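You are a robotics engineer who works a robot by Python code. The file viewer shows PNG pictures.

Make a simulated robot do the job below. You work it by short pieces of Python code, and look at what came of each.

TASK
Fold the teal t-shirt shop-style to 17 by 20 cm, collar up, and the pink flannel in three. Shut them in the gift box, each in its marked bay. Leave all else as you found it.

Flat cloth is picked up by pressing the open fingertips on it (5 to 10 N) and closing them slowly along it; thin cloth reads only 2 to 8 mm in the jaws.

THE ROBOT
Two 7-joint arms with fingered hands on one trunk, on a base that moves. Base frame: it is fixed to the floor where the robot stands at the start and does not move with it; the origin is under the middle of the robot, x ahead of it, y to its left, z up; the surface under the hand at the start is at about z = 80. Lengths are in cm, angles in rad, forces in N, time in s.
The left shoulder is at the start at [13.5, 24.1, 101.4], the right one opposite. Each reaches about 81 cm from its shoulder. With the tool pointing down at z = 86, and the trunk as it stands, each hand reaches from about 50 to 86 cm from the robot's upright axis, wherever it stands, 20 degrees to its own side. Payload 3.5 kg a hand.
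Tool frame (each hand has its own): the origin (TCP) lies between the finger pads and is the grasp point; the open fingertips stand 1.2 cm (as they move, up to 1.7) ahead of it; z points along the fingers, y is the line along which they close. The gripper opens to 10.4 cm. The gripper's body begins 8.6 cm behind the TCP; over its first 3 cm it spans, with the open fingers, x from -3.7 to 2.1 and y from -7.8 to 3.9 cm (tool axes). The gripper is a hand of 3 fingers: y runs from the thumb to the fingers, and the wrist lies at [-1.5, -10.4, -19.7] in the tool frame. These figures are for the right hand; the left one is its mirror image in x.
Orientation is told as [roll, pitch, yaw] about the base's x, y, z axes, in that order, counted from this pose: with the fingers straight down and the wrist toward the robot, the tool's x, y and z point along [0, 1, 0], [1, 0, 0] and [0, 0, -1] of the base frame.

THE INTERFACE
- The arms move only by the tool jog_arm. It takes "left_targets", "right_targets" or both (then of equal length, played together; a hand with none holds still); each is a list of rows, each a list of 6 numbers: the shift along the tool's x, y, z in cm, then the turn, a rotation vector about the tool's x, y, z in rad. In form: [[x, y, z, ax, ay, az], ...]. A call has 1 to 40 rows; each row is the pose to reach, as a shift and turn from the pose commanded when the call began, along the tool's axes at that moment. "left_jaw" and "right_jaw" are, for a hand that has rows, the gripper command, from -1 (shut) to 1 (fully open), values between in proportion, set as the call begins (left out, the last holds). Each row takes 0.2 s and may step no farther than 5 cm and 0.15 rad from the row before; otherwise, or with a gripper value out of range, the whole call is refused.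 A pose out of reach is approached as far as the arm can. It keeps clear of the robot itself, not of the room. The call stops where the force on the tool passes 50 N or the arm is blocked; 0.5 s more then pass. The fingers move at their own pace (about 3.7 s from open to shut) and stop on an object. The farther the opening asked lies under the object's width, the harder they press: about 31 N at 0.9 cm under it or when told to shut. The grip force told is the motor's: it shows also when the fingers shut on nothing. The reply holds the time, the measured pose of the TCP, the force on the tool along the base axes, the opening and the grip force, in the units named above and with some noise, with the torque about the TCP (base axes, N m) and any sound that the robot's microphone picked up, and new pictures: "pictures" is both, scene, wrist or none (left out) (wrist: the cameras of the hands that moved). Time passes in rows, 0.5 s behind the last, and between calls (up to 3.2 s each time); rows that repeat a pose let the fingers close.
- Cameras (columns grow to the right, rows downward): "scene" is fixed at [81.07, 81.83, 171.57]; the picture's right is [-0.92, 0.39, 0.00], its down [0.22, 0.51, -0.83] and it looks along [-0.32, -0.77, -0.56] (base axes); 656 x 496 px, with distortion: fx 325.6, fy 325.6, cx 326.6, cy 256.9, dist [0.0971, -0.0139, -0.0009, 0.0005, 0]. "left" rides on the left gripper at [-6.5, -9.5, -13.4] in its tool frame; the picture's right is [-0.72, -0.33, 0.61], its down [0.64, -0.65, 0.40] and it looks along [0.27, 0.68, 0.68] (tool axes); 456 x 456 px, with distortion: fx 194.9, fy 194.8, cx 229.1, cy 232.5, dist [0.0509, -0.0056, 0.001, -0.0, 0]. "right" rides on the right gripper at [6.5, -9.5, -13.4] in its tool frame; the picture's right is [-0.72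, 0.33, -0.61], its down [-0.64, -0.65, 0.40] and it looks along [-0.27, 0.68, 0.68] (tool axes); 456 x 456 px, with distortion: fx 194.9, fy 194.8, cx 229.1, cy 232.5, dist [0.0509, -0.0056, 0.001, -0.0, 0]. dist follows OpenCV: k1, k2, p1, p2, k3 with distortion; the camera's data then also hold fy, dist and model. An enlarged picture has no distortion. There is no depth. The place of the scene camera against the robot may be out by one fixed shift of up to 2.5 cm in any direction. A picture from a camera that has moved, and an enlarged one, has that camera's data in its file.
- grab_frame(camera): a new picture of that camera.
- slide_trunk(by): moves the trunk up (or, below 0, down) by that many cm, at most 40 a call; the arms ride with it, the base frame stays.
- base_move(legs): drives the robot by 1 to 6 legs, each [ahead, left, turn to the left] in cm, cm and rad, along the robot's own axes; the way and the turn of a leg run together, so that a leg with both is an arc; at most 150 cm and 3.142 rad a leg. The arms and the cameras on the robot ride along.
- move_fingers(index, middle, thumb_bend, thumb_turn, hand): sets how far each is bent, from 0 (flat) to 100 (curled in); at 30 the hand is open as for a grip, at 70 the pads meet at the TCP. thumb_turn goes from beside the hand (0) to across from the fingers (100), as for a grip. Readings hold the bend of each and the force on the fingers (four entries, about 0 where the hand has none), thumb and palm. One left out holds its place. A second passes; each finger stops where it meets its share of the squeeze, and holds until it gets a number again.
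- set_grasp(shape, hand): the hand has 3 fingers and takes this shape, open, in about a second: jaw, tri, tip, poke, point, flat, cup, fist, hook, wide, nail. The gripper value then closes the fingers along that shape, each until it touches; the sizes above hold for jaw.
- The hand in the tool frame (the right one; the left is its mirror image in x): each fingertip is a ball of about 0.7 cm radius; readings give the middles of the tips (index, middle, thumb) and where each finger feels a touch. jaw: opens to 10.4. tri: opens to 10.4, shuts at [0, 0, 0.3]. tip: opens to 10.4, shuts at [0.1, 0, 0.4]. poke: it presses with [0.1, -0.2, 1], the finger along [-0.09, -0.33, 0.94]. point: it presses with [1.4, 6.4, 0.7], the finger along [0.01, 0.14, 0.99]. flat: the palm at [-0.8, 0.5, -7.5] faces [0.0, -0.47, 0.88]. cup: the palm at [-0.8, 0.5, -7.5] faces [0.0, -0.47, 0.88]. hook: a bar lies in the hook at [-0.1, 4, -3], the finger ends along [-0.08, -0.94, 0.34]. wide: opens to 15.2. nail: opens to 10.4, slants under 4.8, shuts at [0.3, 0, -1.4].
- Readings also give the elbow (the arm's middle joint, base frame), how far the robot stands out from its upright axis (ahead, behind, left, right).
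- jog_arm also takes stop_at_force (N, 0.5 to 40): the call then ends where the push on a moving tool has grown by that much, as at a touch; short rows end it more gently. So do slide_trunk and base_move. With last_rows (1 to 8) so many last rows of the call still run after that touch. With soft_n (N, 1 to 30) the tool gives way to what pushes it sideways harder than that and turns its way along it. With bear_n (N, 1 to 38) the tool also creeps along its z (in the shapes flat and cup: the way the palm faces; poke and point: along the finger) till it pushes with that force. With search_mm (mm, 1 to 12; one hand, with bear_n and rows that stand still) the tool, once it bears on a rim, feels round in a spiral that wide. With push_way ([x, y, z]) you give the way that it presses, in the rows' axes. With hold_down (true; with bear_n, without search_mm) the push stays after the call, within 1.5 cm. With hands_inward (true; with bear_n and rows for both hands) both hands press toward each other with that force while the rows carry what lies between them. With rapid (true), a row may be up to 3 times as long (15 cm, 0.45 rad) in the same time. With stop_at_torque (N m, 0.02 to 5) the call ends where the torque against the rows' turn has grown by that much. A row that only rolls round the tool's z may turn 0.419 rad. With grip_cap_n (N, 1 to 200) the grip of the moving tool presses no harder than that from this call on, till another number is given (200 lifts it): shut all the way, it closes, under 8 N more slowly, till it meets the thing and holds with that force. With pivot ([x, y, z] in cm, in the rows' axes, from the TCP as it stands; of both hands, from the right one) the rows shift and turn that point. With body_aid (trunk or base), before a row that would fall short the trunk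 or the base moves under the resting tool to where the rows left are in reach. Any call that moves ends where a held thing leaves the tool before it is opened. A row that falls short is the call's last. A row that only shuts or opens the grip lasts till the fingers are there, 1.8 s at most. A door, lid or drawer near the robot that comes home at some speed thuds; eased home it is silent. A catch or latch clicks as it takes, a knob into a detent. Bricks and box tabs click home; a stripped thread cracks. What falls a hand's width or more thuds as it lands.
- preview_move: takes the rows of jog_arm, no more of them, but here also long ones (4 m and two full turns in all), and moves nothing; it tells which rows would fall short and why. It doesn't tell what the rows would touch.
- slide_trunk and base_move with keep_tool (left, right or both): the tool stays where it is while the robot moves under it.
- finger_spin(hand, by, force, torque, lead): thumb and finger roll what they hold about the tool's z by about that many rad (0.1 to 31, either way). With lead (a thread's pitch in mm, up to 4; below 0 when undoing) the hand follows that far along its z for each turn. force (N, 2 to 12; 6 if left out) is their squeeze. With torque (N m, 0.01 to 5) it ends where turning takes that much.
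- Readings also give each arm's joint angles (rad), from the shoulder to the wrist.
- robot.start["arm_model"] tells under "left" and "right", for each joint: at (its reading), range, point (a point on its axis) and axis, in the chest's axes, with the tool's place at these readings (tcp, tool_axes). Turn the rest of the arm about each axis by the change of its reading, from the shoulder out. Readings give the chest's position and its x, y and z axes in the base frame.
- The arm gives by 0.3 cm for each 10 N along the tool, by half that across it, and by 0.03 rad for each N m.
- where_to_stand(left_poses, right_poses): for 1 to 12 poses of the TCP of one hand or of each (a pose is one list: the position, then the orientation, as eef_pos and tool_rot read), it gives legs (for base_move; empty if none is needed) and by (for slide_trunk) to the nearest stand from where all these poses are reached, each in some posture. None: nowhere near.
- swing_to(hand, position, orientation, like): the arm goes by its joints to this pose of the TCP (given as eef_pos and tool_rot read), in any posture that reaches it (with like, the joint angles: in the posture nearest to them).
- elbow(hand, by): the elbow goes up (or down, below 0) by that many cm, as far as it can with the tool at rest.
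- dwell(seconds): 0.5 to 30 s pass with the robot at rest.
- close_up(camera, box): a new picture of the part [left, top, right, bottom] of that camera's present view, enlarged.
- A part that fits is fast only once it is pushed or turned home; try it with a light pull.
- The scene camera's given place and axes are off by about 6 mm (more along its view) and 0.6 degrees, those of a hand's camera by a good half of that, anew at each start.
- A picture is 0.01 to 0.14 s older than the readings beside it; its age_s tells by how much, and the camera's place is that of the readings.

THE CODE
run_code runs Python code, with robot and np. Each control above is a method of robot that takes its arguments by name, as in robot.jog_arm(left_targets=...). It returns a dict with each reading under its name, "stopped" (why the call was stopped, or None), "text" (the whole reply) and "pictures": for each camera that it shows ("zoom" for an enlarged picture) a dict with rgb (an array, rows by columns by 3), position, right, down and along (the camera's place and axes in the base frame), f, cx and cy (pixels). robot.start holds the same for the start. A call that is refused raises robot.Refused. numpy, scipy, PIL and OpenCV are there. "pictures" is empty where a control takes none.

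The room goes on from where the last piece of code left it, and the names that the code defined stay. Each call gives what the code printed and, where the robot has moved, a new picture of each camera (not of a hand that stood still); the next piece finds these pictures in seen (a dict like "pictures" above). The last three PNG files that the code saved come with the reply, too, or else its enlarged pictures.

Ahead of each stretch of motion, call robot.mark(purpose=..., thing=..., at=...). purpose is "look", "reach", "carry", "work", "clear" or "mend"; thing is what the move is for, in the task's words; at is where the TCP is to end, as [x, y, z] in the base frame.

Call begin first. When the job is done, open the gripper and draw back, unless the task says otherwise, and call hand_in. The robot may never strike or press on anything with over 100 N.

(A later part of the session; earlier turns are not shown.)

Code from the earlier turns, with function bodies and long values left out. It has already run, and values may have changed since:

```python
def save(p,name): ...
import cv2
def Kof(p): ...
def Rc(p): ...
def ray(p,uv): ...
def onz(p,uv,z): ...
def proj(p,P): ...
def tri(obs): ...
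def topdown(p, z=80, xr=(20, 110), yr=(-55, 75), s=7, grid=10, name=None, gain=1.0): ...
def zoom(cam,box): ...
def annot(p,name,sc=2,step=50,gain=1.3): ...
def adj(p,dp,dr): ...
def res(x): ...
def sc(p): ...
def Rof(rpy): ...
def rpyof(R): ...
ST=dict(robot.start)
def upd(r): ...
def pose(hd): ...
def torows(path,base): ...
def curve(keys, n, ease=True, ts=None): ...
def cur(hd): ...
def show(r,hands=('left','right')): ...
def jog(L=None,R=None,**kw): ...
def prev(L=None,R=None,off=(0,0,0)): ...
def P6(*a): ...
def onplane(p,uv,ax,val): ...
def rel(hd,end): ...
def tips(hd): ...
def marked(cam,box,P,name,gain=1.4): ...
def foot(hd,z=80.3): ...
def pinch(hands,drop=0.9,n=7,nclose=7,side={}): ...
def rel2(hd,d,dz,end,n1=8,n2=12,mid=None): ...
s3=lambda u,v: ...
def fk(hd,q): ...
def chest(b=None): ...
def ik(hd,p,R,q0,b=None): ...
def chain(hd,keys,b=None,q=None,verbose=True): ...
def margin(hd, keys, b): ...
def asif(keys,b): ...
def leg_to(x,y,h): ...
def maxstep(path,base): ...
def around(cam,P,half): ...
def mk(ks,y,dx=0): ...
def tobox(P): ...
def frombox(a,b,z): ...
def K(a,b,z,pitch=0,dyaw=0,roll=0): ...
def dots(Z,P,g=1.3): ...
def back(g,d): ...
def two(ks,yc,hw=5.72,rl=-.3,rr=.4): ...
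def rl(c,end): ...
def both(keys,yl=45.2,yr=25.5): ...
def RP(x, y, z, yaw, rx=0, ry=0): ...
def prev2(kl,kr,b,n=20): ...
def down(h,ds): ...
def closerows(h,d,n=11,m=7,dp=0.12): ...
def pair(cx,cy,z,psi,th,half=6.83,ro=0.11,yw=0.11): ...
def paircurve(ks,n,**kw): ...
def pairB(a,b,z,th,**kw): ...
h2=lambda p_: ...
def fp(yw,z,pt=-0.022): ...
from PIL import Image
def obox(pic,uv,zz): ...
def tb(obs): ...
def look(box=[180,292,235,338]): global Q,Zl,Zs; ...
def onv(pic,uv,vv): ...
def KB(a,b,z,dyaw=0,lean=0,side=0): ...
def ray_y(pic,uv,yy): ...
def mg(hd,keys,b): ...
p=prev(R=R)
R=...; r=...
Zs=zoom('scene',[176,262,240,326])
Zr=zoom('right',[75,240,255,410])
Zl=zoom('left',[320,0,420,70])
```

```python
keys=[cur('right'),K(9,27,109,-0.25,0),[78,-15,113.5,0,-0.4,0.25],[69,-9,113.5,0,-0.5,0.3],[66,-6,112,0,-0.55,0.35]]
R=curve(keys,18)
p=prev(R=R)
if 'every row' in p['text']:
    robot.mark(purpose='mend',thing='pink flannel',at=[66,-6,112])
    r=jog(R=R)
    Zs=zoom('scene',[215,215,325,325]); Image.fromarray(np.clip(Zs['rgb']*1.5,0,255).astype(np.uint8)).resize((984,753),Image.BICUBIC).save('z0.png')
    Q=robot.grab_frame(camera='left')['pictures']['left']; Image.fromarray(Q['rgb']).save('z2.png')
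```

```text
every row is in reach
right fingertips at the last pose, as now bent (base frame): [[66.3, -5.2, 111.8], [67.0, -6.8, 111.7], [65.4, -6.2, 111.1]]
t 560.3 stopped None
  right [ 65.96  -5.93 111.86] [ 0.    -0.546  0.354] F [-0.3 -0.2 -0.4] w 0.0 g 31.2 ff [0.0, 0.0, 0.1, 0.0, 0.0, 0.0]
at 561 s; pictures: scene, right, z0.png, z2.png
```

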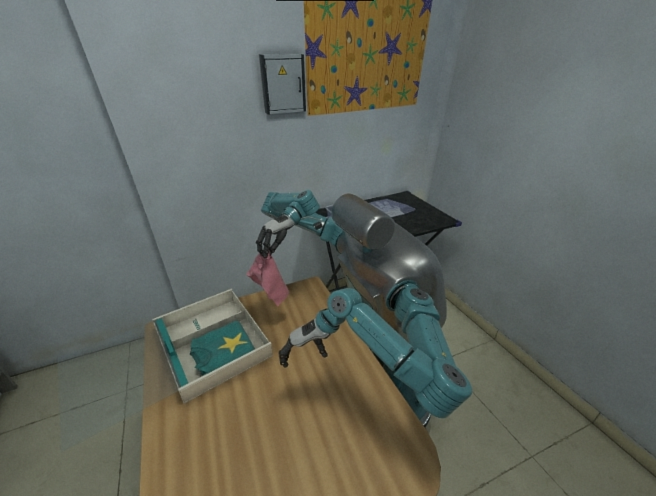

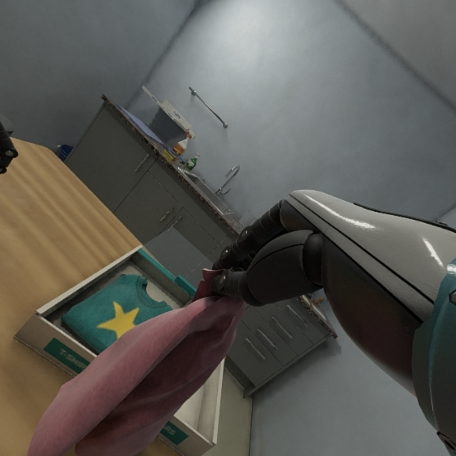

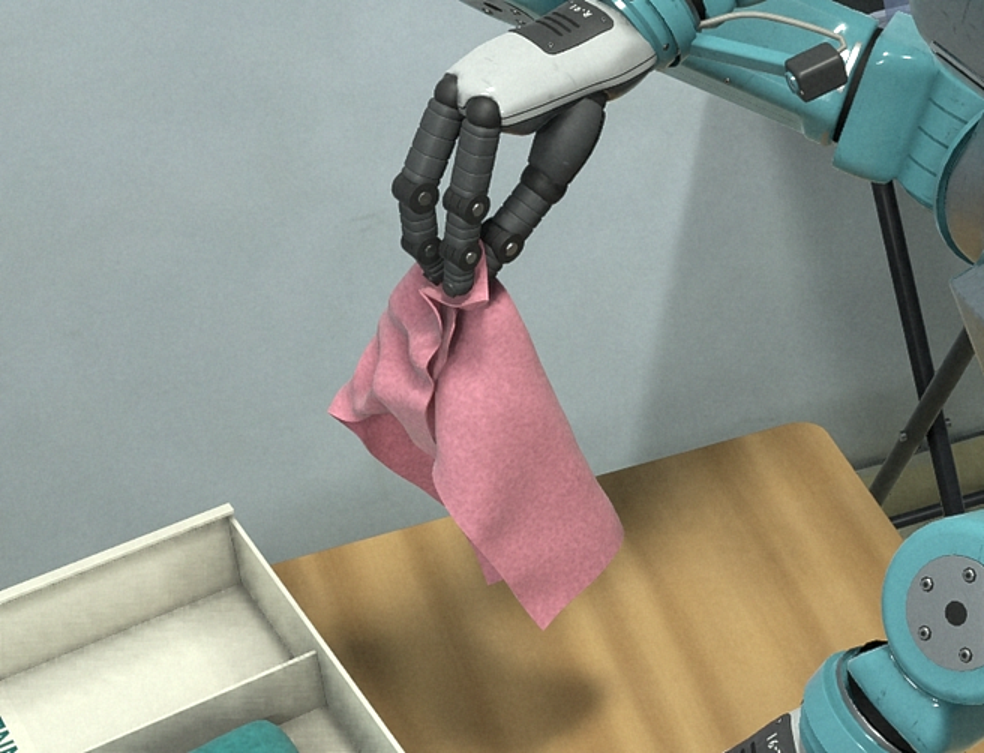

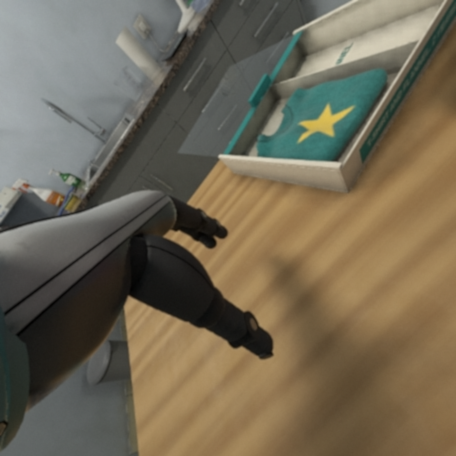

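```python
KL=[[47,-4,81.5,0,0,-1.35],[47,-16,103,0,-0.3,-1.35],[47,-8,92,0,0,-1.35],[47,3,82,0,0,-1.35]]
KL=[RP(k[0],k[1],k[2],k[5],0,k[4]) for k in KL]
KR=[RP(58,-8,110,1.0,0,-0.5),RP(66,-4,83,1.3,0,-0.1),RP(66,-16,103,1.3,0,-0.4),RP(67,3,82,1.3,0,0),RP(68,0,81.5,1.4,0,0)]
f=lambda o:[tuple(float(x) for x in t) for t in o]
for b in [(16.2,-0.3,0.03),(12,-8,0.05),(8,-8,0.05),(8,-10,0.15),(4,-8,0.1),(2,-4,0.1)]:
    print(b,'\n  L',f(margin('left',KL,b)),'\n  R',f(margin('right',KR,b)))
Zs=zoom('scene',[240,245,300,310]); Image.fromarray(np.clip(Zs['rgb']*1.5,0,255).astype(np.uint8)).save('z0.png')
Zr=zoom('right',[10,250,250,456]); Image.fromarray(np.clip(Zr['rgb']*1.9,0,255).astype(np.uint8)).resize((912,912),Image.BICUBIC).save('z1.png')
```

```text
(16.2, -0.3, 0.03) 
  L [(0.1, 24.8, 0.05), (0.0, 37.6, 0.25), (0.0, 29.5, 0.23), (3.1, 24.8, 0.05)] 
  R [(0.0, 28.5, 0.19), (0.0, 33.7, 0.4), (0.0, 33.0, 0.38), (0.0, 38.9, 0.63), (0.0, 39.6, 0.67)]
(12, -8, 0.05) 
  L [(0.4, 24.8, 0.05), (0.0, 34.0, 0.42), (0.0, 28.1, 0.18), (1.8, 24.8, 0.05)] 
  R [(0.0, 32.9, 0.37), (0.0, 39.8, 0.68), (0.0, 36.3, 0.52), (0.0, 45.7, 0.61), (0.0, 46.0, 0.68)]
(8, -8, 0.05) 
  L [(0.0, 27.8, 0.17), (0.0, 36.1, 0.51), (0.0, 31.3, 0.3), (0.0, 26.1, 0.1)] 
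  R [(0.0, 35.2, 0.47), (0.0, 43.4, 0.81), (0.0, 39.7, 0.66), (0.0, 49.2, 0.55), (0.0, 49.6, 0.61)]
(8, -10, 0.15) 
  L [(0.0, 29.9, 0.25), (0.0, 37.0, 0.54), (0.0, 33.0, 0.38), (0.0, 28.5, 0.19)] 
  R [(0.0, 34.0, 0.42), (0.0, 41.6, 0.76), (0.0, 37.8, 0.59), (0.0, 47.4, 0.67), (0.0, 47.8, 0.74)]
(4, -8, 0.1) 
  L [(0.0, 33.0, 0.37), (0.0, 39.6, 0.53), (0.0, 36.0, 0.5), (0.0, 31.4, 0.31)] 
  R [(0.0, 36.8, 0.54), (0.0, 45.8, 0.84), (0.0, 42.1, 0.66), (0.0, 51.3, 0.57), (0.0, 51.9, 0.61)]
(2, -4, 0.1) 
  L [(0.0, 36.3, 0.52), (0.0, 43.3, 0.4), (0.0, 39.5, 0.66), (0.0, 34.0, 0.42)] 
  R [(0.0, 37.0, 0.55), (0.0, 46.5, 0.85), (0.0, 43.7, 0.64), (0.0, 51.5, 0.64), (0.0, 52.4, 0.68)]
at 561 s; pictures: z0.png, z1.png
```

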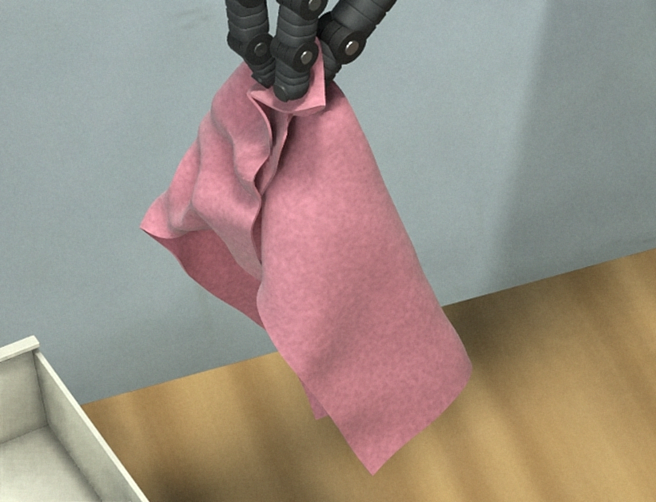

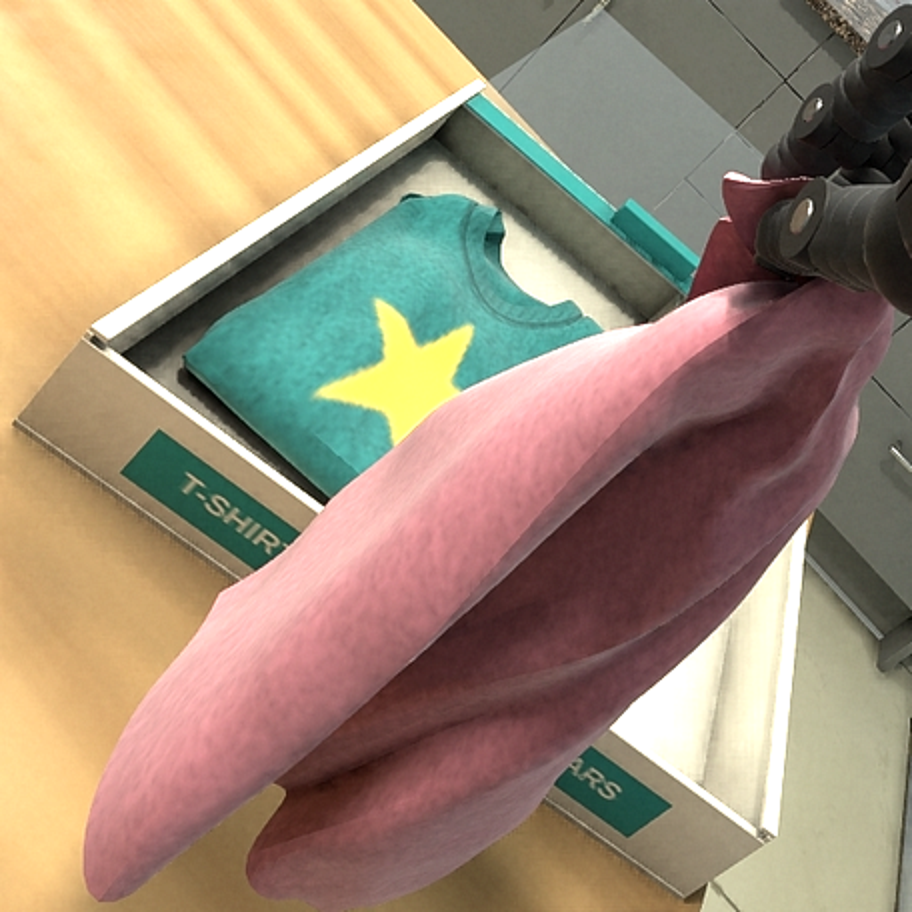

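```python
S=sc(Zs); k=456/912
def t3(obs):
    P,e=tri(obs); return np.round(P,1),np.round(e,2)
print('C1',t3([(S,(374,473)),(Zr,(218*k,596*k))]))
print('loop',t3([(S,(471,372)),(Zr,(100*k,890*k))]))
print('edge bulge',t3([(S,(258,300)),(Zr,(450*k,402*k))]))
for yy in (-4,-6,-8,-10,-12): print(yy,'C2',ray_y(S,(320,420),yy).round(1),'C4',ray_y(S,(139,228),yy).round(1))
print(Zr['position'])
```

```text
C1 (array([65.2, -3.3, 91.3]), array([0.07, 0.07]))
loop (array([59.6, -6.3, 93.2]), array([0.2, 0.2]))
edge bulge (array([ 68. ,  -4.6, 100.2]), array([1.45, 1.45]))
-4 C2 [67.2 -4.  94.6] C4 [ 73.5  -4.  107.3]
-6 C2 [66.8 -6.  92.8] C4 [ 73.4  -6.  105.9]
-8 C2 [66.5 -8.  91.1] C4 [ 73.2  -8.  104.4]
-10 C2 [ 66.2 -10.   89.4] C4 [ 73. -10. 103.]
-12 C2 [ 65.8 -12.   87.6] C4 [ 72.8 -12.  101.5]
[ 49.5   -5.07 118.23]
at 561 s; pictures: none, as the robot has not moved
```

```python
robot.mark(purpose='mend',thing='pink flannel',at=[58,-10,112])
r=upd(robot.base_move(legs=[leg_to(8,-9,0.12)])); print(r['robot x, y, heading'],r['stopped'],cur('left'),cur('right'),r['right_grasp_force'])
```

```text
[7.67, -8.12, 0.118] None [53.24  20.77  95.92  -0.002  0.003 -0.115] [ 57.79   -9.91  111.93   -0.007  -0.553   0.449] 31.0
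at 563 s; pictures: scene, right, left
```

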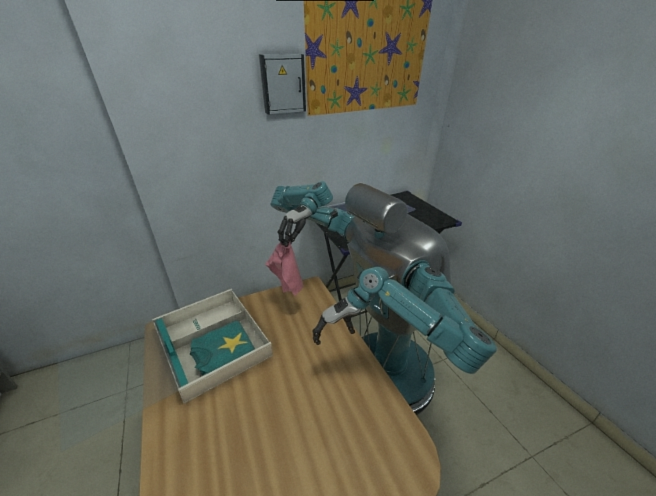

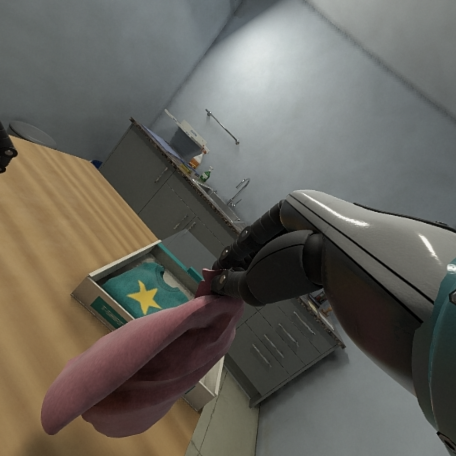

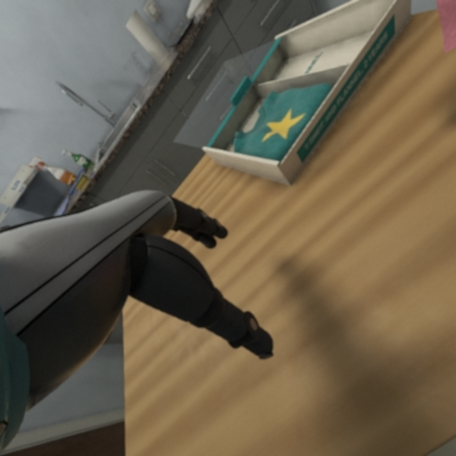

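```python
kr=[cur('right'),[54.5,-5,106,0,-0.5,0.68],[55,-4.8,101.8,0,-0.45,0.72],[58.5,-8,97.3,0,-0.4,0.72],[63,-12.3,91.8,0,-0.3,0.72]]
kl=[cur('left'),[53.5,19,95,0,0,-0.3],[53.5,15,93.5,0,0,-0.55],[53.5,10,92,0,0,-0.8],[53.5,4,89.5,0,0,-0.9]]
ts=[0,5,8,12,18]
R=curve(kr,18,ts=ts);L=curve(kl,18,ts=ts)
p=prev(L,R)
def brt(Z,g=1.5): return np.clip(Z['rgb']*float(g),0,255).astype(np.uint8)
if 'every row' in p['text']:
    robot.mark(purpose='mend',thing='pink flannel',at=[63,-12.3,91.8])
    r=jog(L,R,left_jaw=-0.48)
    Zs=zoom('scene',[255,260,335,340]); Image.fromarray(brt(Zs)).save('z0.png')
    Zl=around('left',[56,-5,81],90); Image.fromarray(brt(Zl,1.2)).resize((800,800),Image.BICUBIC).save('z1.png')
    topdown(Zl,80.2,(44,70),(-20,8),22,2,'t1.png',1.2);
```

```text
every row is in reach
left fingertips at the last pose, as now bent (base frame): [[56.4, -0.6, 89.1], [57.7, 0.5, 89.1], [50.1, 8.3, 89.2]]
right fingertips at the last pose, as now bent (base frame): [[63.0, -11.5, 91.5], [64.1, -12.8, 91.4], [62.4, -12.8, 91.1]]
t 570.4 stopped None
  left [53.52  4.02 89.48] [ 0.003  0.002 -0.901] F [0.1 0.8 0.1] w 2.76 g 0.1 ff [0.0, 0.1, 0.0, 0.1, 0.1, 0.0]
  right [ 62.97 -12.33  91.73] [-0.003 -0.298  0.721] F [-0.5  0.3 -0.2] w 0.0 g 30.9 ff [0.0, 0.0, 0.0, 0.0, 0.0, 0.0]
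at 570 s; pictures: scene, right, left, z0.png, z1.png, t1.png
```

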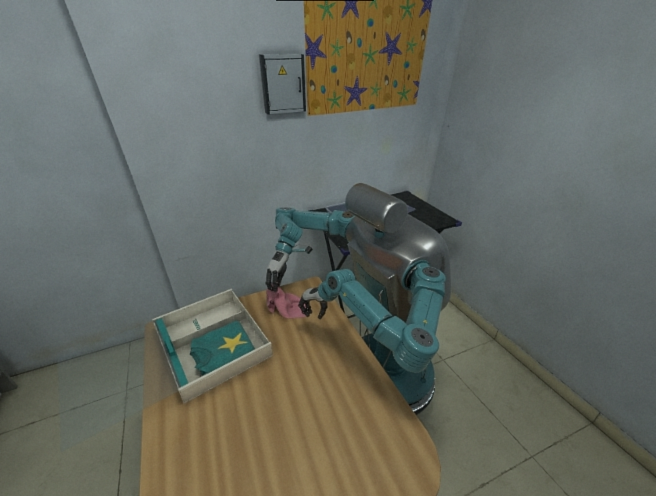

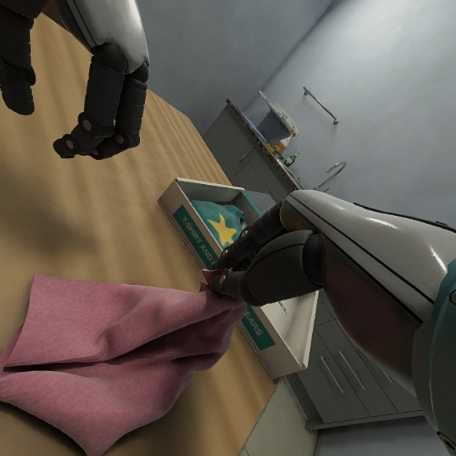

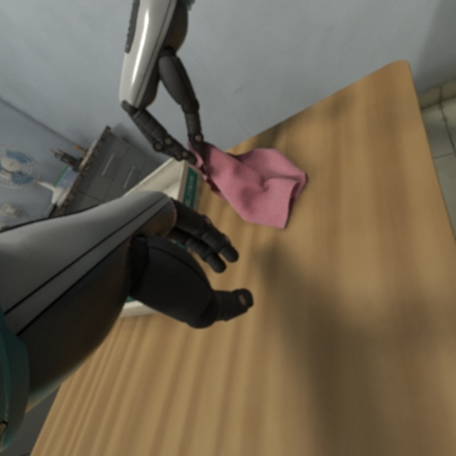

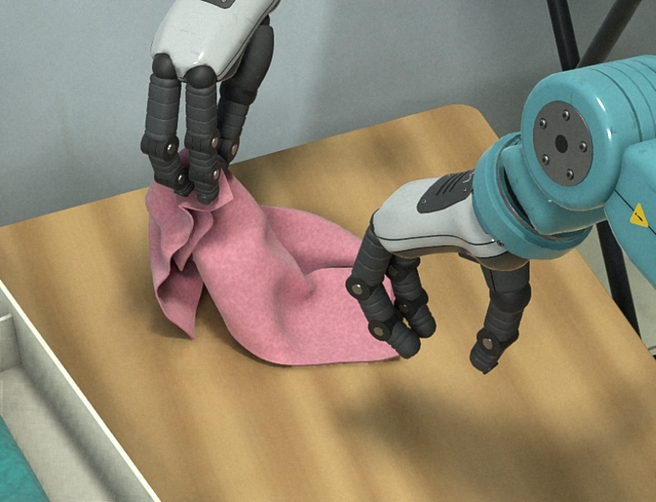

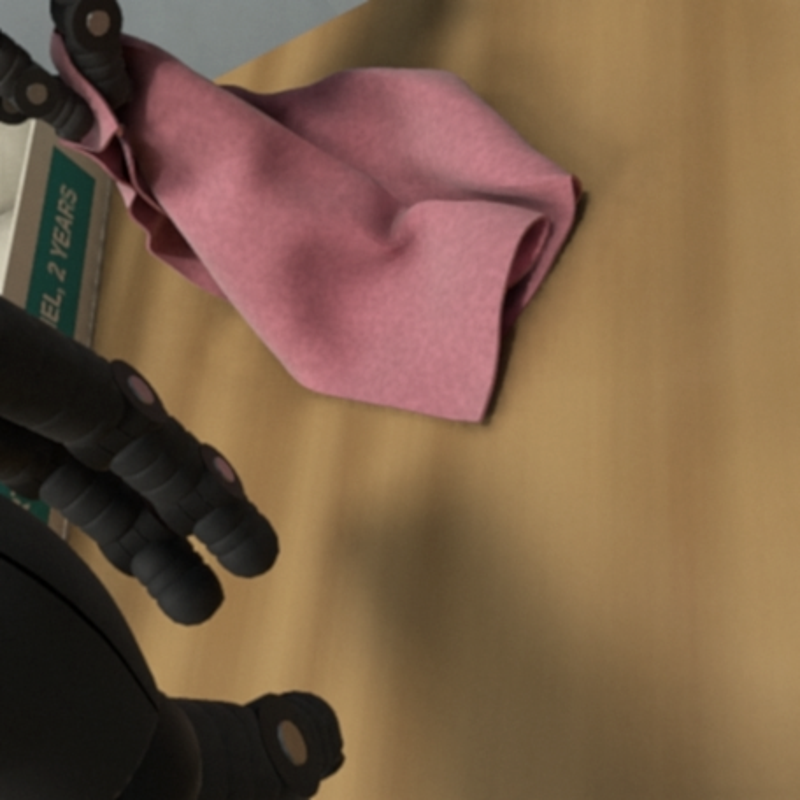

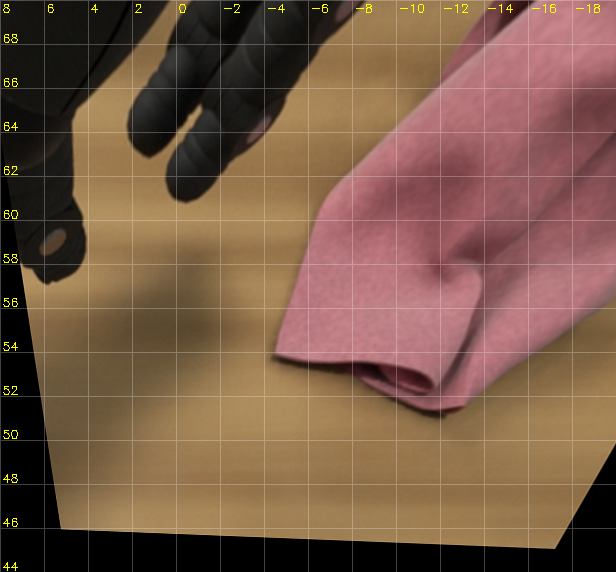

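```python
Zl=around('left',[54,-7,80.3],32); Image.fromarray(brt(Zl,1.4)).resize((900,900),Image.BICUBIC).save('z1.png')
Zr=zoom('right',[0,255,125,385]); Image.fromarray(brt(Zr,1.8)).resize((900,900),Image.BICUBIC).save('z2.png')
Zs=zoom('scene',[262,280,312,326]); Image.fromarray(brt(Zs)).resize((984,753),Image.BICUBIC).save('z0.png')
```

```text
at 570 s; pictures: z1.png, z2.png, z0.png
```

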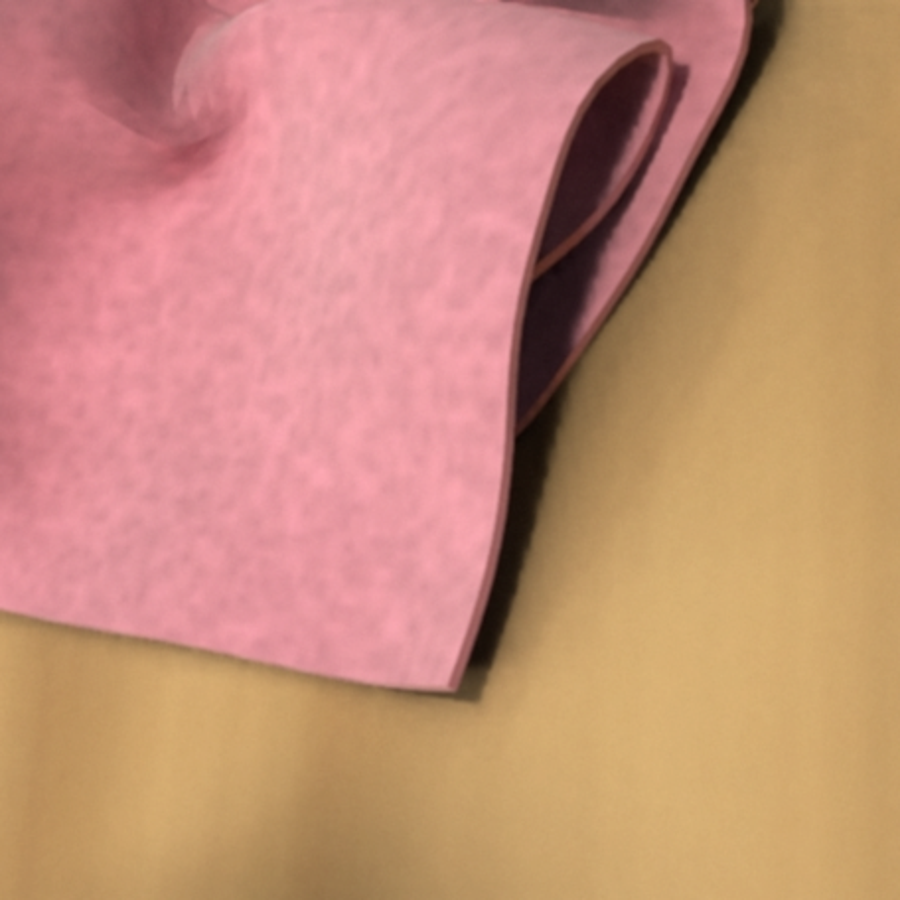

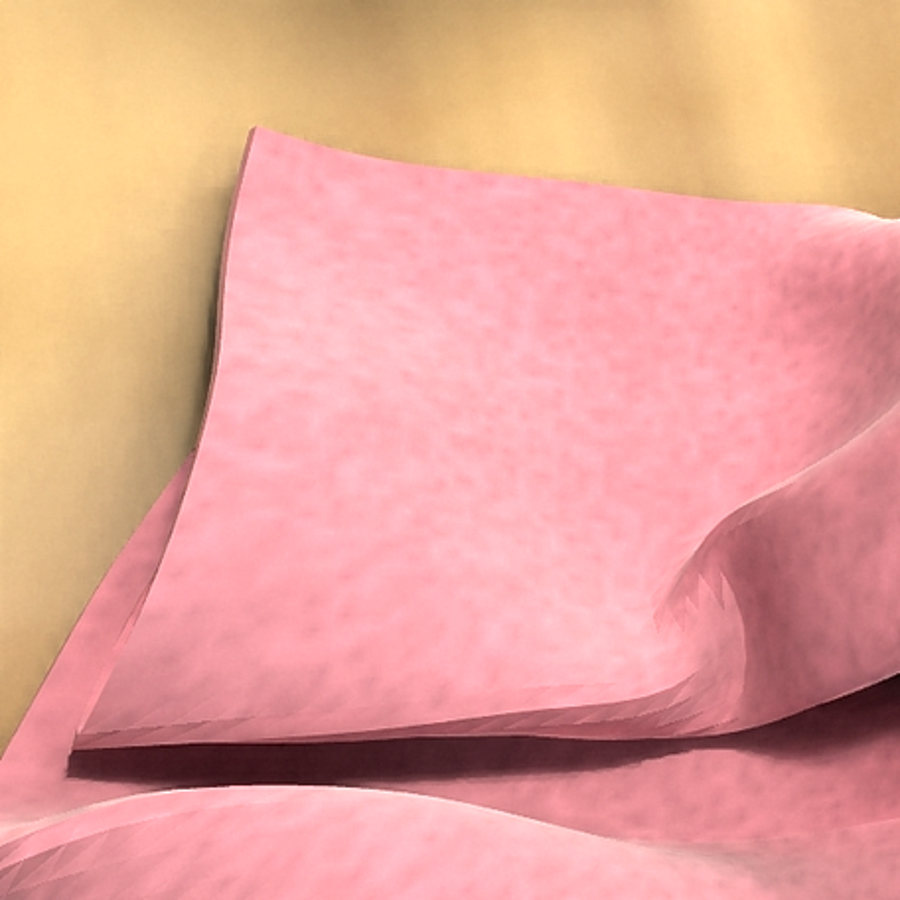

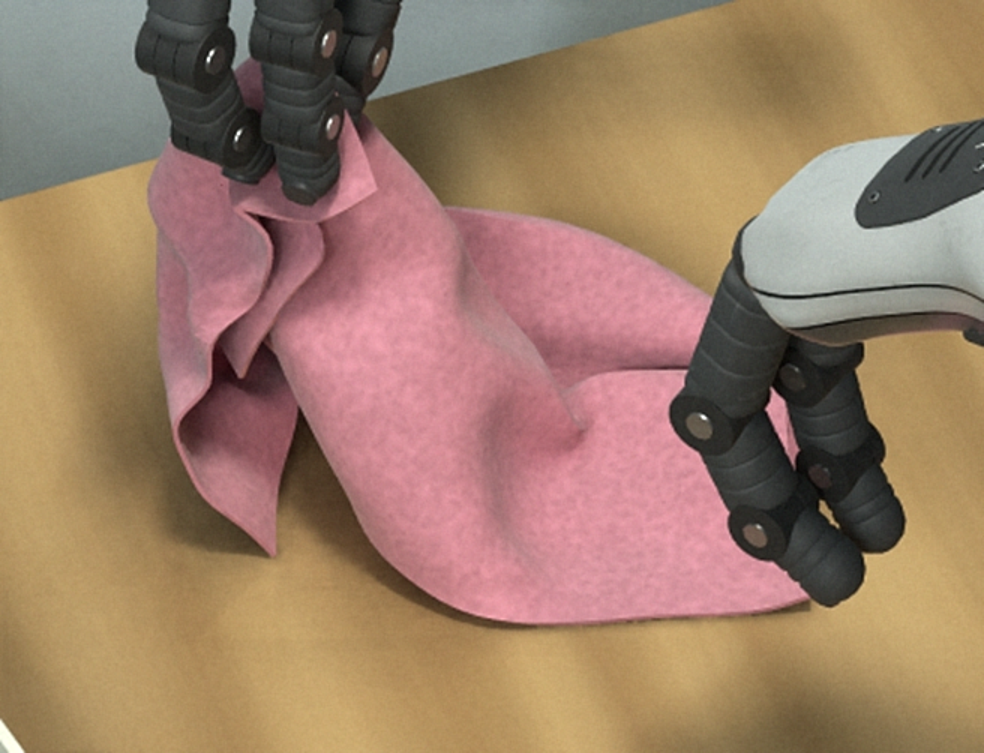

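```python
kl_=Zl['rgb'].shape[0]/900; kr_=Zr['rgb'].shape[0]/900
print(Zl['rgb'].shape,Zr['rgb'].shape)
print('C1',t3([(Zl,(457*kl_,691*kl_)),(Zr,(256*kr_,126*kr_))]))
print('loop',t3([(Zl,(668*kl_,45*kl_)),(Zr,(76*kr_,745*kr_))]))
for zz in (80.2,80.5):
    print(zz,'left cam',np.round(onz(Zl,[(457*kl_,691*kl_),(200*kl_,650*kl_),(0,610*kl_),(518*kl_,435*kl_),(640*kl_,265*kl_),(740*kl_,70*kl_),(480*kl_,700*kl_)],zz)[:,:2],1).tolist())
    print(zz,'right cam',np.round(onz(Zr,[(256*kr_,126*kr_),(500*kr_,173*kr_),(800*kr_,205*kr_),(195*kr_,450*kr_),(70*kr_,635*kr_)],zz)[:,:2],1).tolist())
print(ST['left_fingertips'])
```

```text
(456, 456, 3) (456, 456, 3)
C1 (array([54. , -4.7, 79.8]), array([0.02, 0.02]))
loop (array([ 52.1, -11.5,  80.3]), array([0.05, 0.05]))
80.2 left cam [[53.8, -4.4], [56.8, -5.3], [59.4, -6.2], [53.4, -7.2], [52.3, -9.0], [51.4, -11.1], [53.6, -4.3]]
80.2 right cam [[53.9, -4.9], [56.3, -5.9], [60.0, -7.1], [53.1, -8.8], [52.0, -10.5]]
80.5 left cam [[53.7, -4.3], [56.6, -5.1], [59.2, -6.0], [53.3, -7.1], [52.2, -8.8], [51.3, -10.8], [53.4, -4.2]]
80.5 right cam [[53.8, -5.0], [56.2, -6.1], [59.9, -7.2], [53.0, -8.9], [52.0, -10.5]]
[[-0.65, 2.14, 0.36], [1.1, 1.94, 0.35], [-0.01, -2.23, 0.29]]
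at 570 s; pictures: none, as the robot has not moved
```

```python
robot.mark(purpose='mend',thing='pink flannel',at=[55.15,-7.3,81.9])
L=curve([cur('left'),[54.6,-3.5,86.5,0,-0.15,-1.08],[55.15,-7.3,83.0,0,-0.25,-1.15]],9)
p=prev(L,None)
def marked(hd,P,half,zf,g=1.3,name='z1.png',size=800):
    Z=around(hd,P,half); im=brt(Z,g).copy()
    for a_,b_ in proj(Z,foot(hd,zf)): cv2.circle(im,(int(a_),int(b_)),3,(255,0,0),-1)
    for a_,b_ in proj(Z,tips(hd)): cv2.circle(im,(int(a_),int(b_)),3,(0,255,0),-1)
    Image.fromarray(im).resize((size,size),Image.BICUBIC).save(name); return Z
if 'every row' in p['text']:
    r=jog(L,None); print(tips('left'))
    Zl=marked('left',[55,-7,81],60,80.2)
    Zr=zoom('right',[0,225,155,385]); im=brt(Zr,1.8).copy()
    for a_,b_ in proj(Zr,foot('left',80.2)): cv2.circle(im,(int(a_),int(b_)),3,(255,0,0),-1)
    for a_,b_ in proj(Zr,tips('left')): cv2.circle(im,(int(a_),int(b_)),3,(0,255,0),-1)
    Image.fromarray(im).resize((800,800),Image.BICUBIC).save('z2.png')
```

```text
every row is in reach
left fingertips at the last pose, as now bent (base frame): [[55.5, -9.5, 83.2], [57.0, -8.7, 83.1], [54.3, -5.4, 82.2]]
t 573.0 stopped None
  left [55.11 -7.33 83.02] [-0.005 -0.249 -1.15 ] F [-0.2  1.   0.3] w 2.76 g 0.1 ff [0.0, 0.0, 0.0, 0.0, 0.0, 0.0]
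[[55.398 -9.57  83.202]
 [56.952 -8.784 83.079]
 [54.246 -5.427 82.189]]
at 573 s; pictures: scene, left, z1.png, z2.png
```

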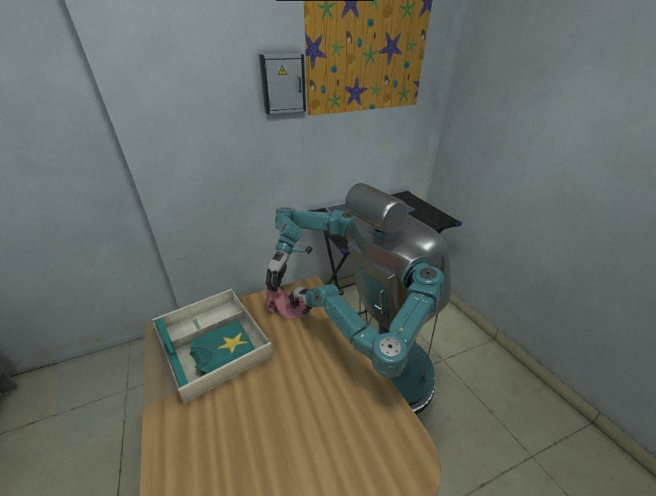

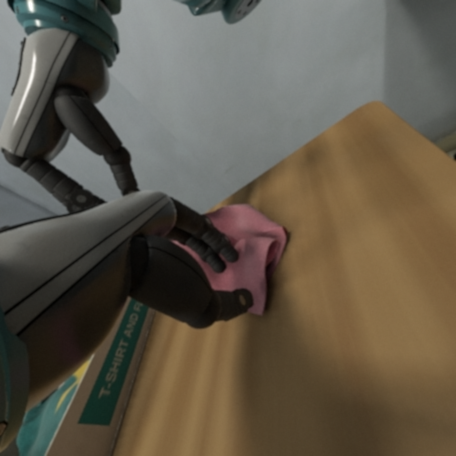

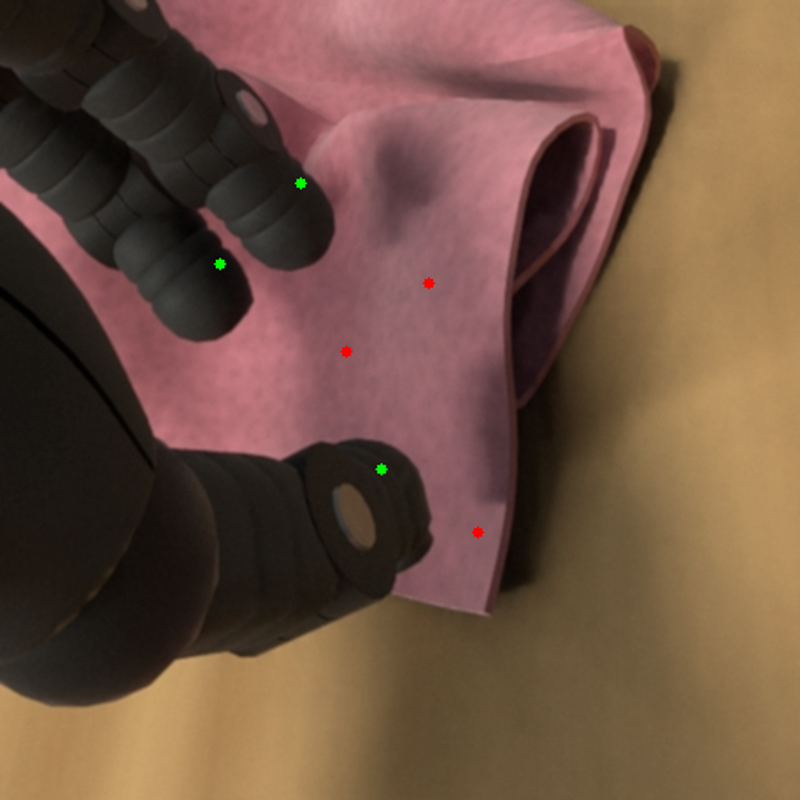

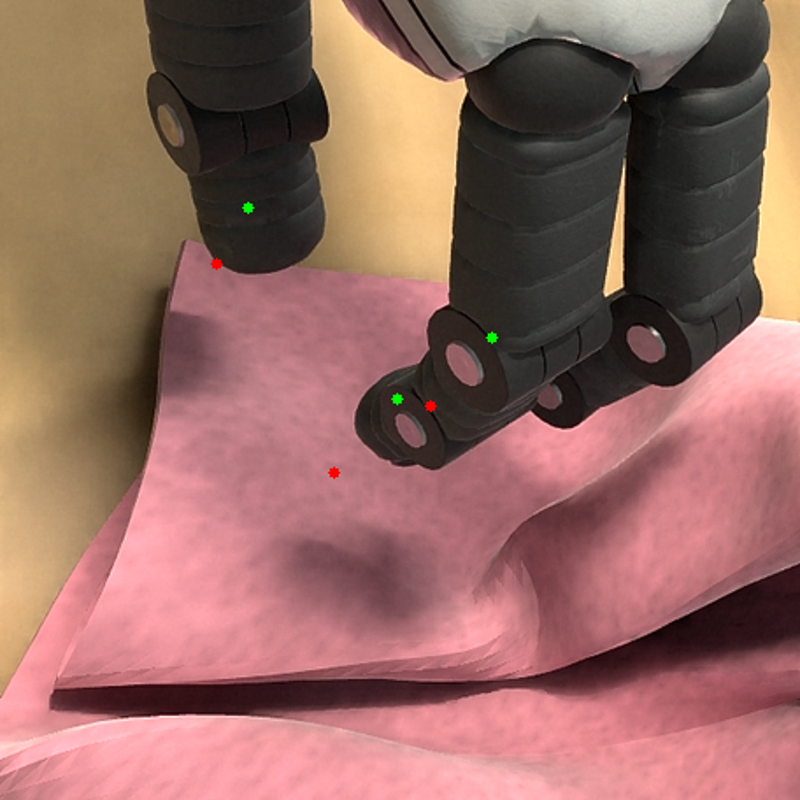

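```python
r=upd(robot.jog_arm(left_targets=down('left',(0.6,1.05,1.3,1.35,1.35)),bear_n=4)); show(r,['left']); print(tips('left'))
c=cur('left'); cr=cur('right')
if 1.5<r['left_ft_force'][2]<9:
    L=curve([c,c+[-2.0,4.6,0,0,0,0]],10)
    r=jog(L,None,bear_n=4) if False else None
    r=jog(None,curve([cr,[62.6,-9.8,89.3,0,-0.28,0.72]],5))
    r=jog(L,None,bear_n=4)
    Zl=marked('left',np.r_[cur('left')[:2],81],85,80.2)
    Zr=zoom('right',[0,196,260,456]); Image.fromarray(brt(Zr,1.8)).resize((800,800),Image.BICUBIC).save('z2.png')
```

```text
t 574.5 stopped None
  left [55.24 -7.4  81.66] [-0.005 -0.249 -1.15 ] F [-0.8  1.9  5.2] w 2.76 g 0.0 ff [0.0, 0.0, 0.0, 0.1, 0.9, 0.0]
[[55.528 -9.64  81.842]
 [57.082 -8.854 81.719]
 [54.509 -5.648 80.847]]
t 576.0 stopped None
  right [62.58 -9.79 89.31] [ 0.    -0.288  0.721] F [-0.6 -0.2 -0.6] w 0.0 g 31.4 ff [0.0, 0.1, 0.0, 0.0, 0.0, 0.0]
t 578.5 stopped None
  left [53.27 -2.92 81.72] [-0.004 -0.255 -1.15 ] F [ 1.2 -2.3  9.3] w 2.87 g 0.1 ff [0.1, 0.0, 0.1, 0.0, 3.1, 0.1]
at 579 s; pictures: scene, right, left, z1.png, z2.png
```

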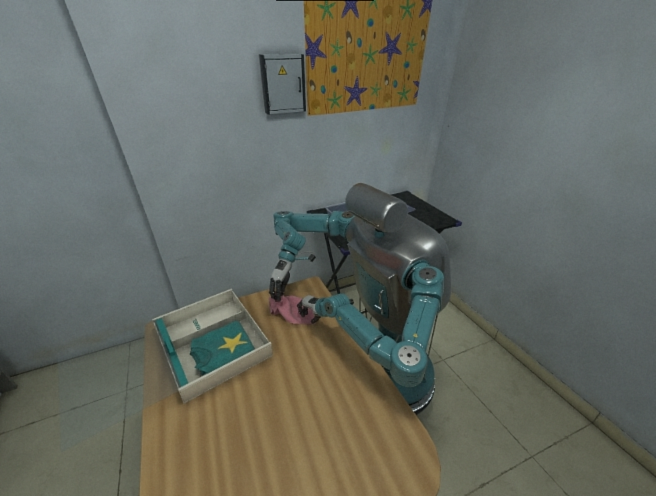

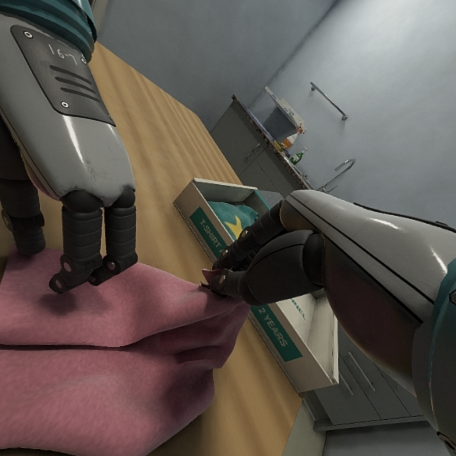

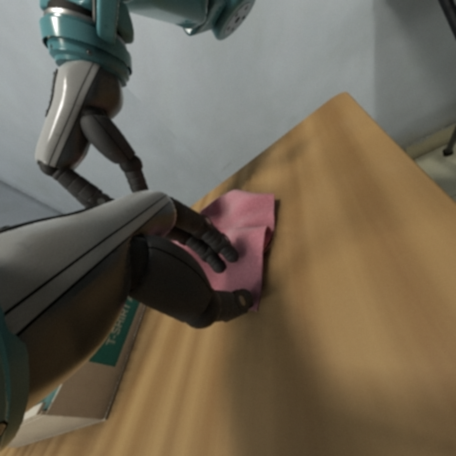

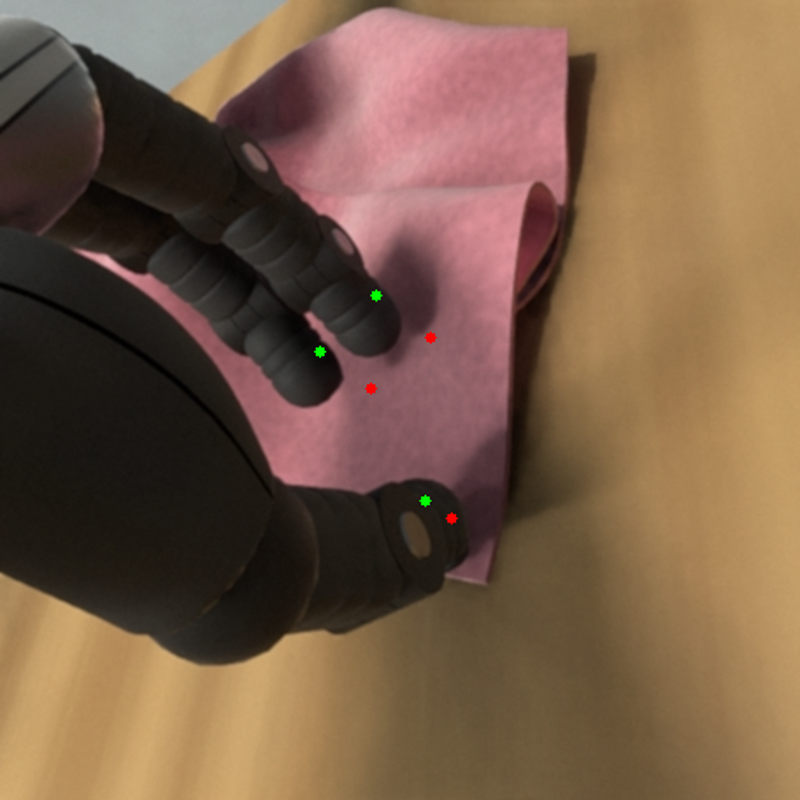

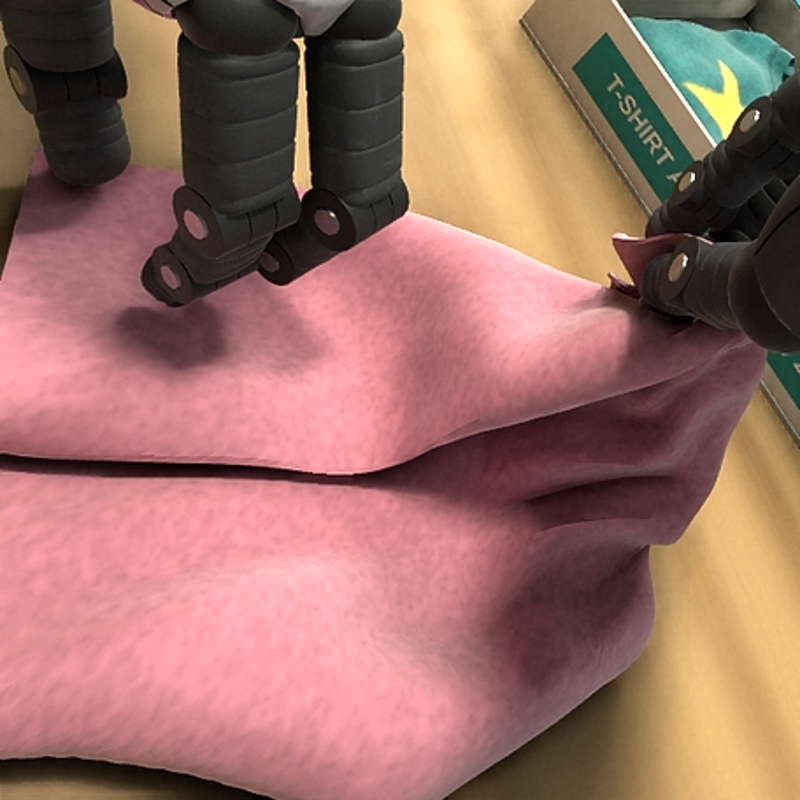

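```python
c=cur('left'); th=tips('left')[2]; print(th)
yw=-1.1; tgt=[th[0]+2.25*np.cos(yw),th[1]+2.25*np.sin(yw),81.12,0,0.005,yw]
r=jog(curve([c,tgt],4)+curve([tgt,tgt],2,ease=False,ts=[0,1]),None,bear_n=7); print(tips('left'))
tp=tips('left')
if np.ptp(tp[:,2])<0.25 and tp[:,2].max()<81.1:
    r=upd(robot.jog_arm(left_targets=[[0]*6]*7,bear_n=7,left_jaw=-1)); show(r,['left']); print(r['left_fingertips'])
    Zl=around('left',np.r_[cur('left')[:2],81],70); Image.fromarray(brt(Zl,1.3)).resize((800,800),Image.BICUBIC).save('z1.png')
    Zr=zoom('right',[0,196,200,396]); Image.fromarray(brt(Zr,1.8)).resize((800,800),Image.BICUBIC).save('z2.png')
```

```text
[52.557 -0.987 80.925]
t 580.3 stopped None
  left [53.55 -2.82 81.17] [ 0.     0.007 -1.1  ] F [-0.2  0.7  1.9] w 2.73 g 9.2 ff [0.0, 0.1, 0.1, 0.1, 0.0, 0.1]
[[53.826 -4.686 80.867]
 [55.445 -4.096 80.746]
 [52.548 -0.961 80.975]]
t 582.7 stopped None
  left [53.51 -2.86 81.12] [ 0.     0.002 -1.101] F [-0.6  0.1  8.2] w 0.32 g 30.9 ff [0.0, 0.0, 0.1, 0.0, 0.0, 0.0]
[[-0.48, 0.83, 0.41], [1.01, 0.59, 0.38], [-0.22, -0.59, 0.09]]
at 583 s; pictures: scene, left, z1.png, z2.png
```

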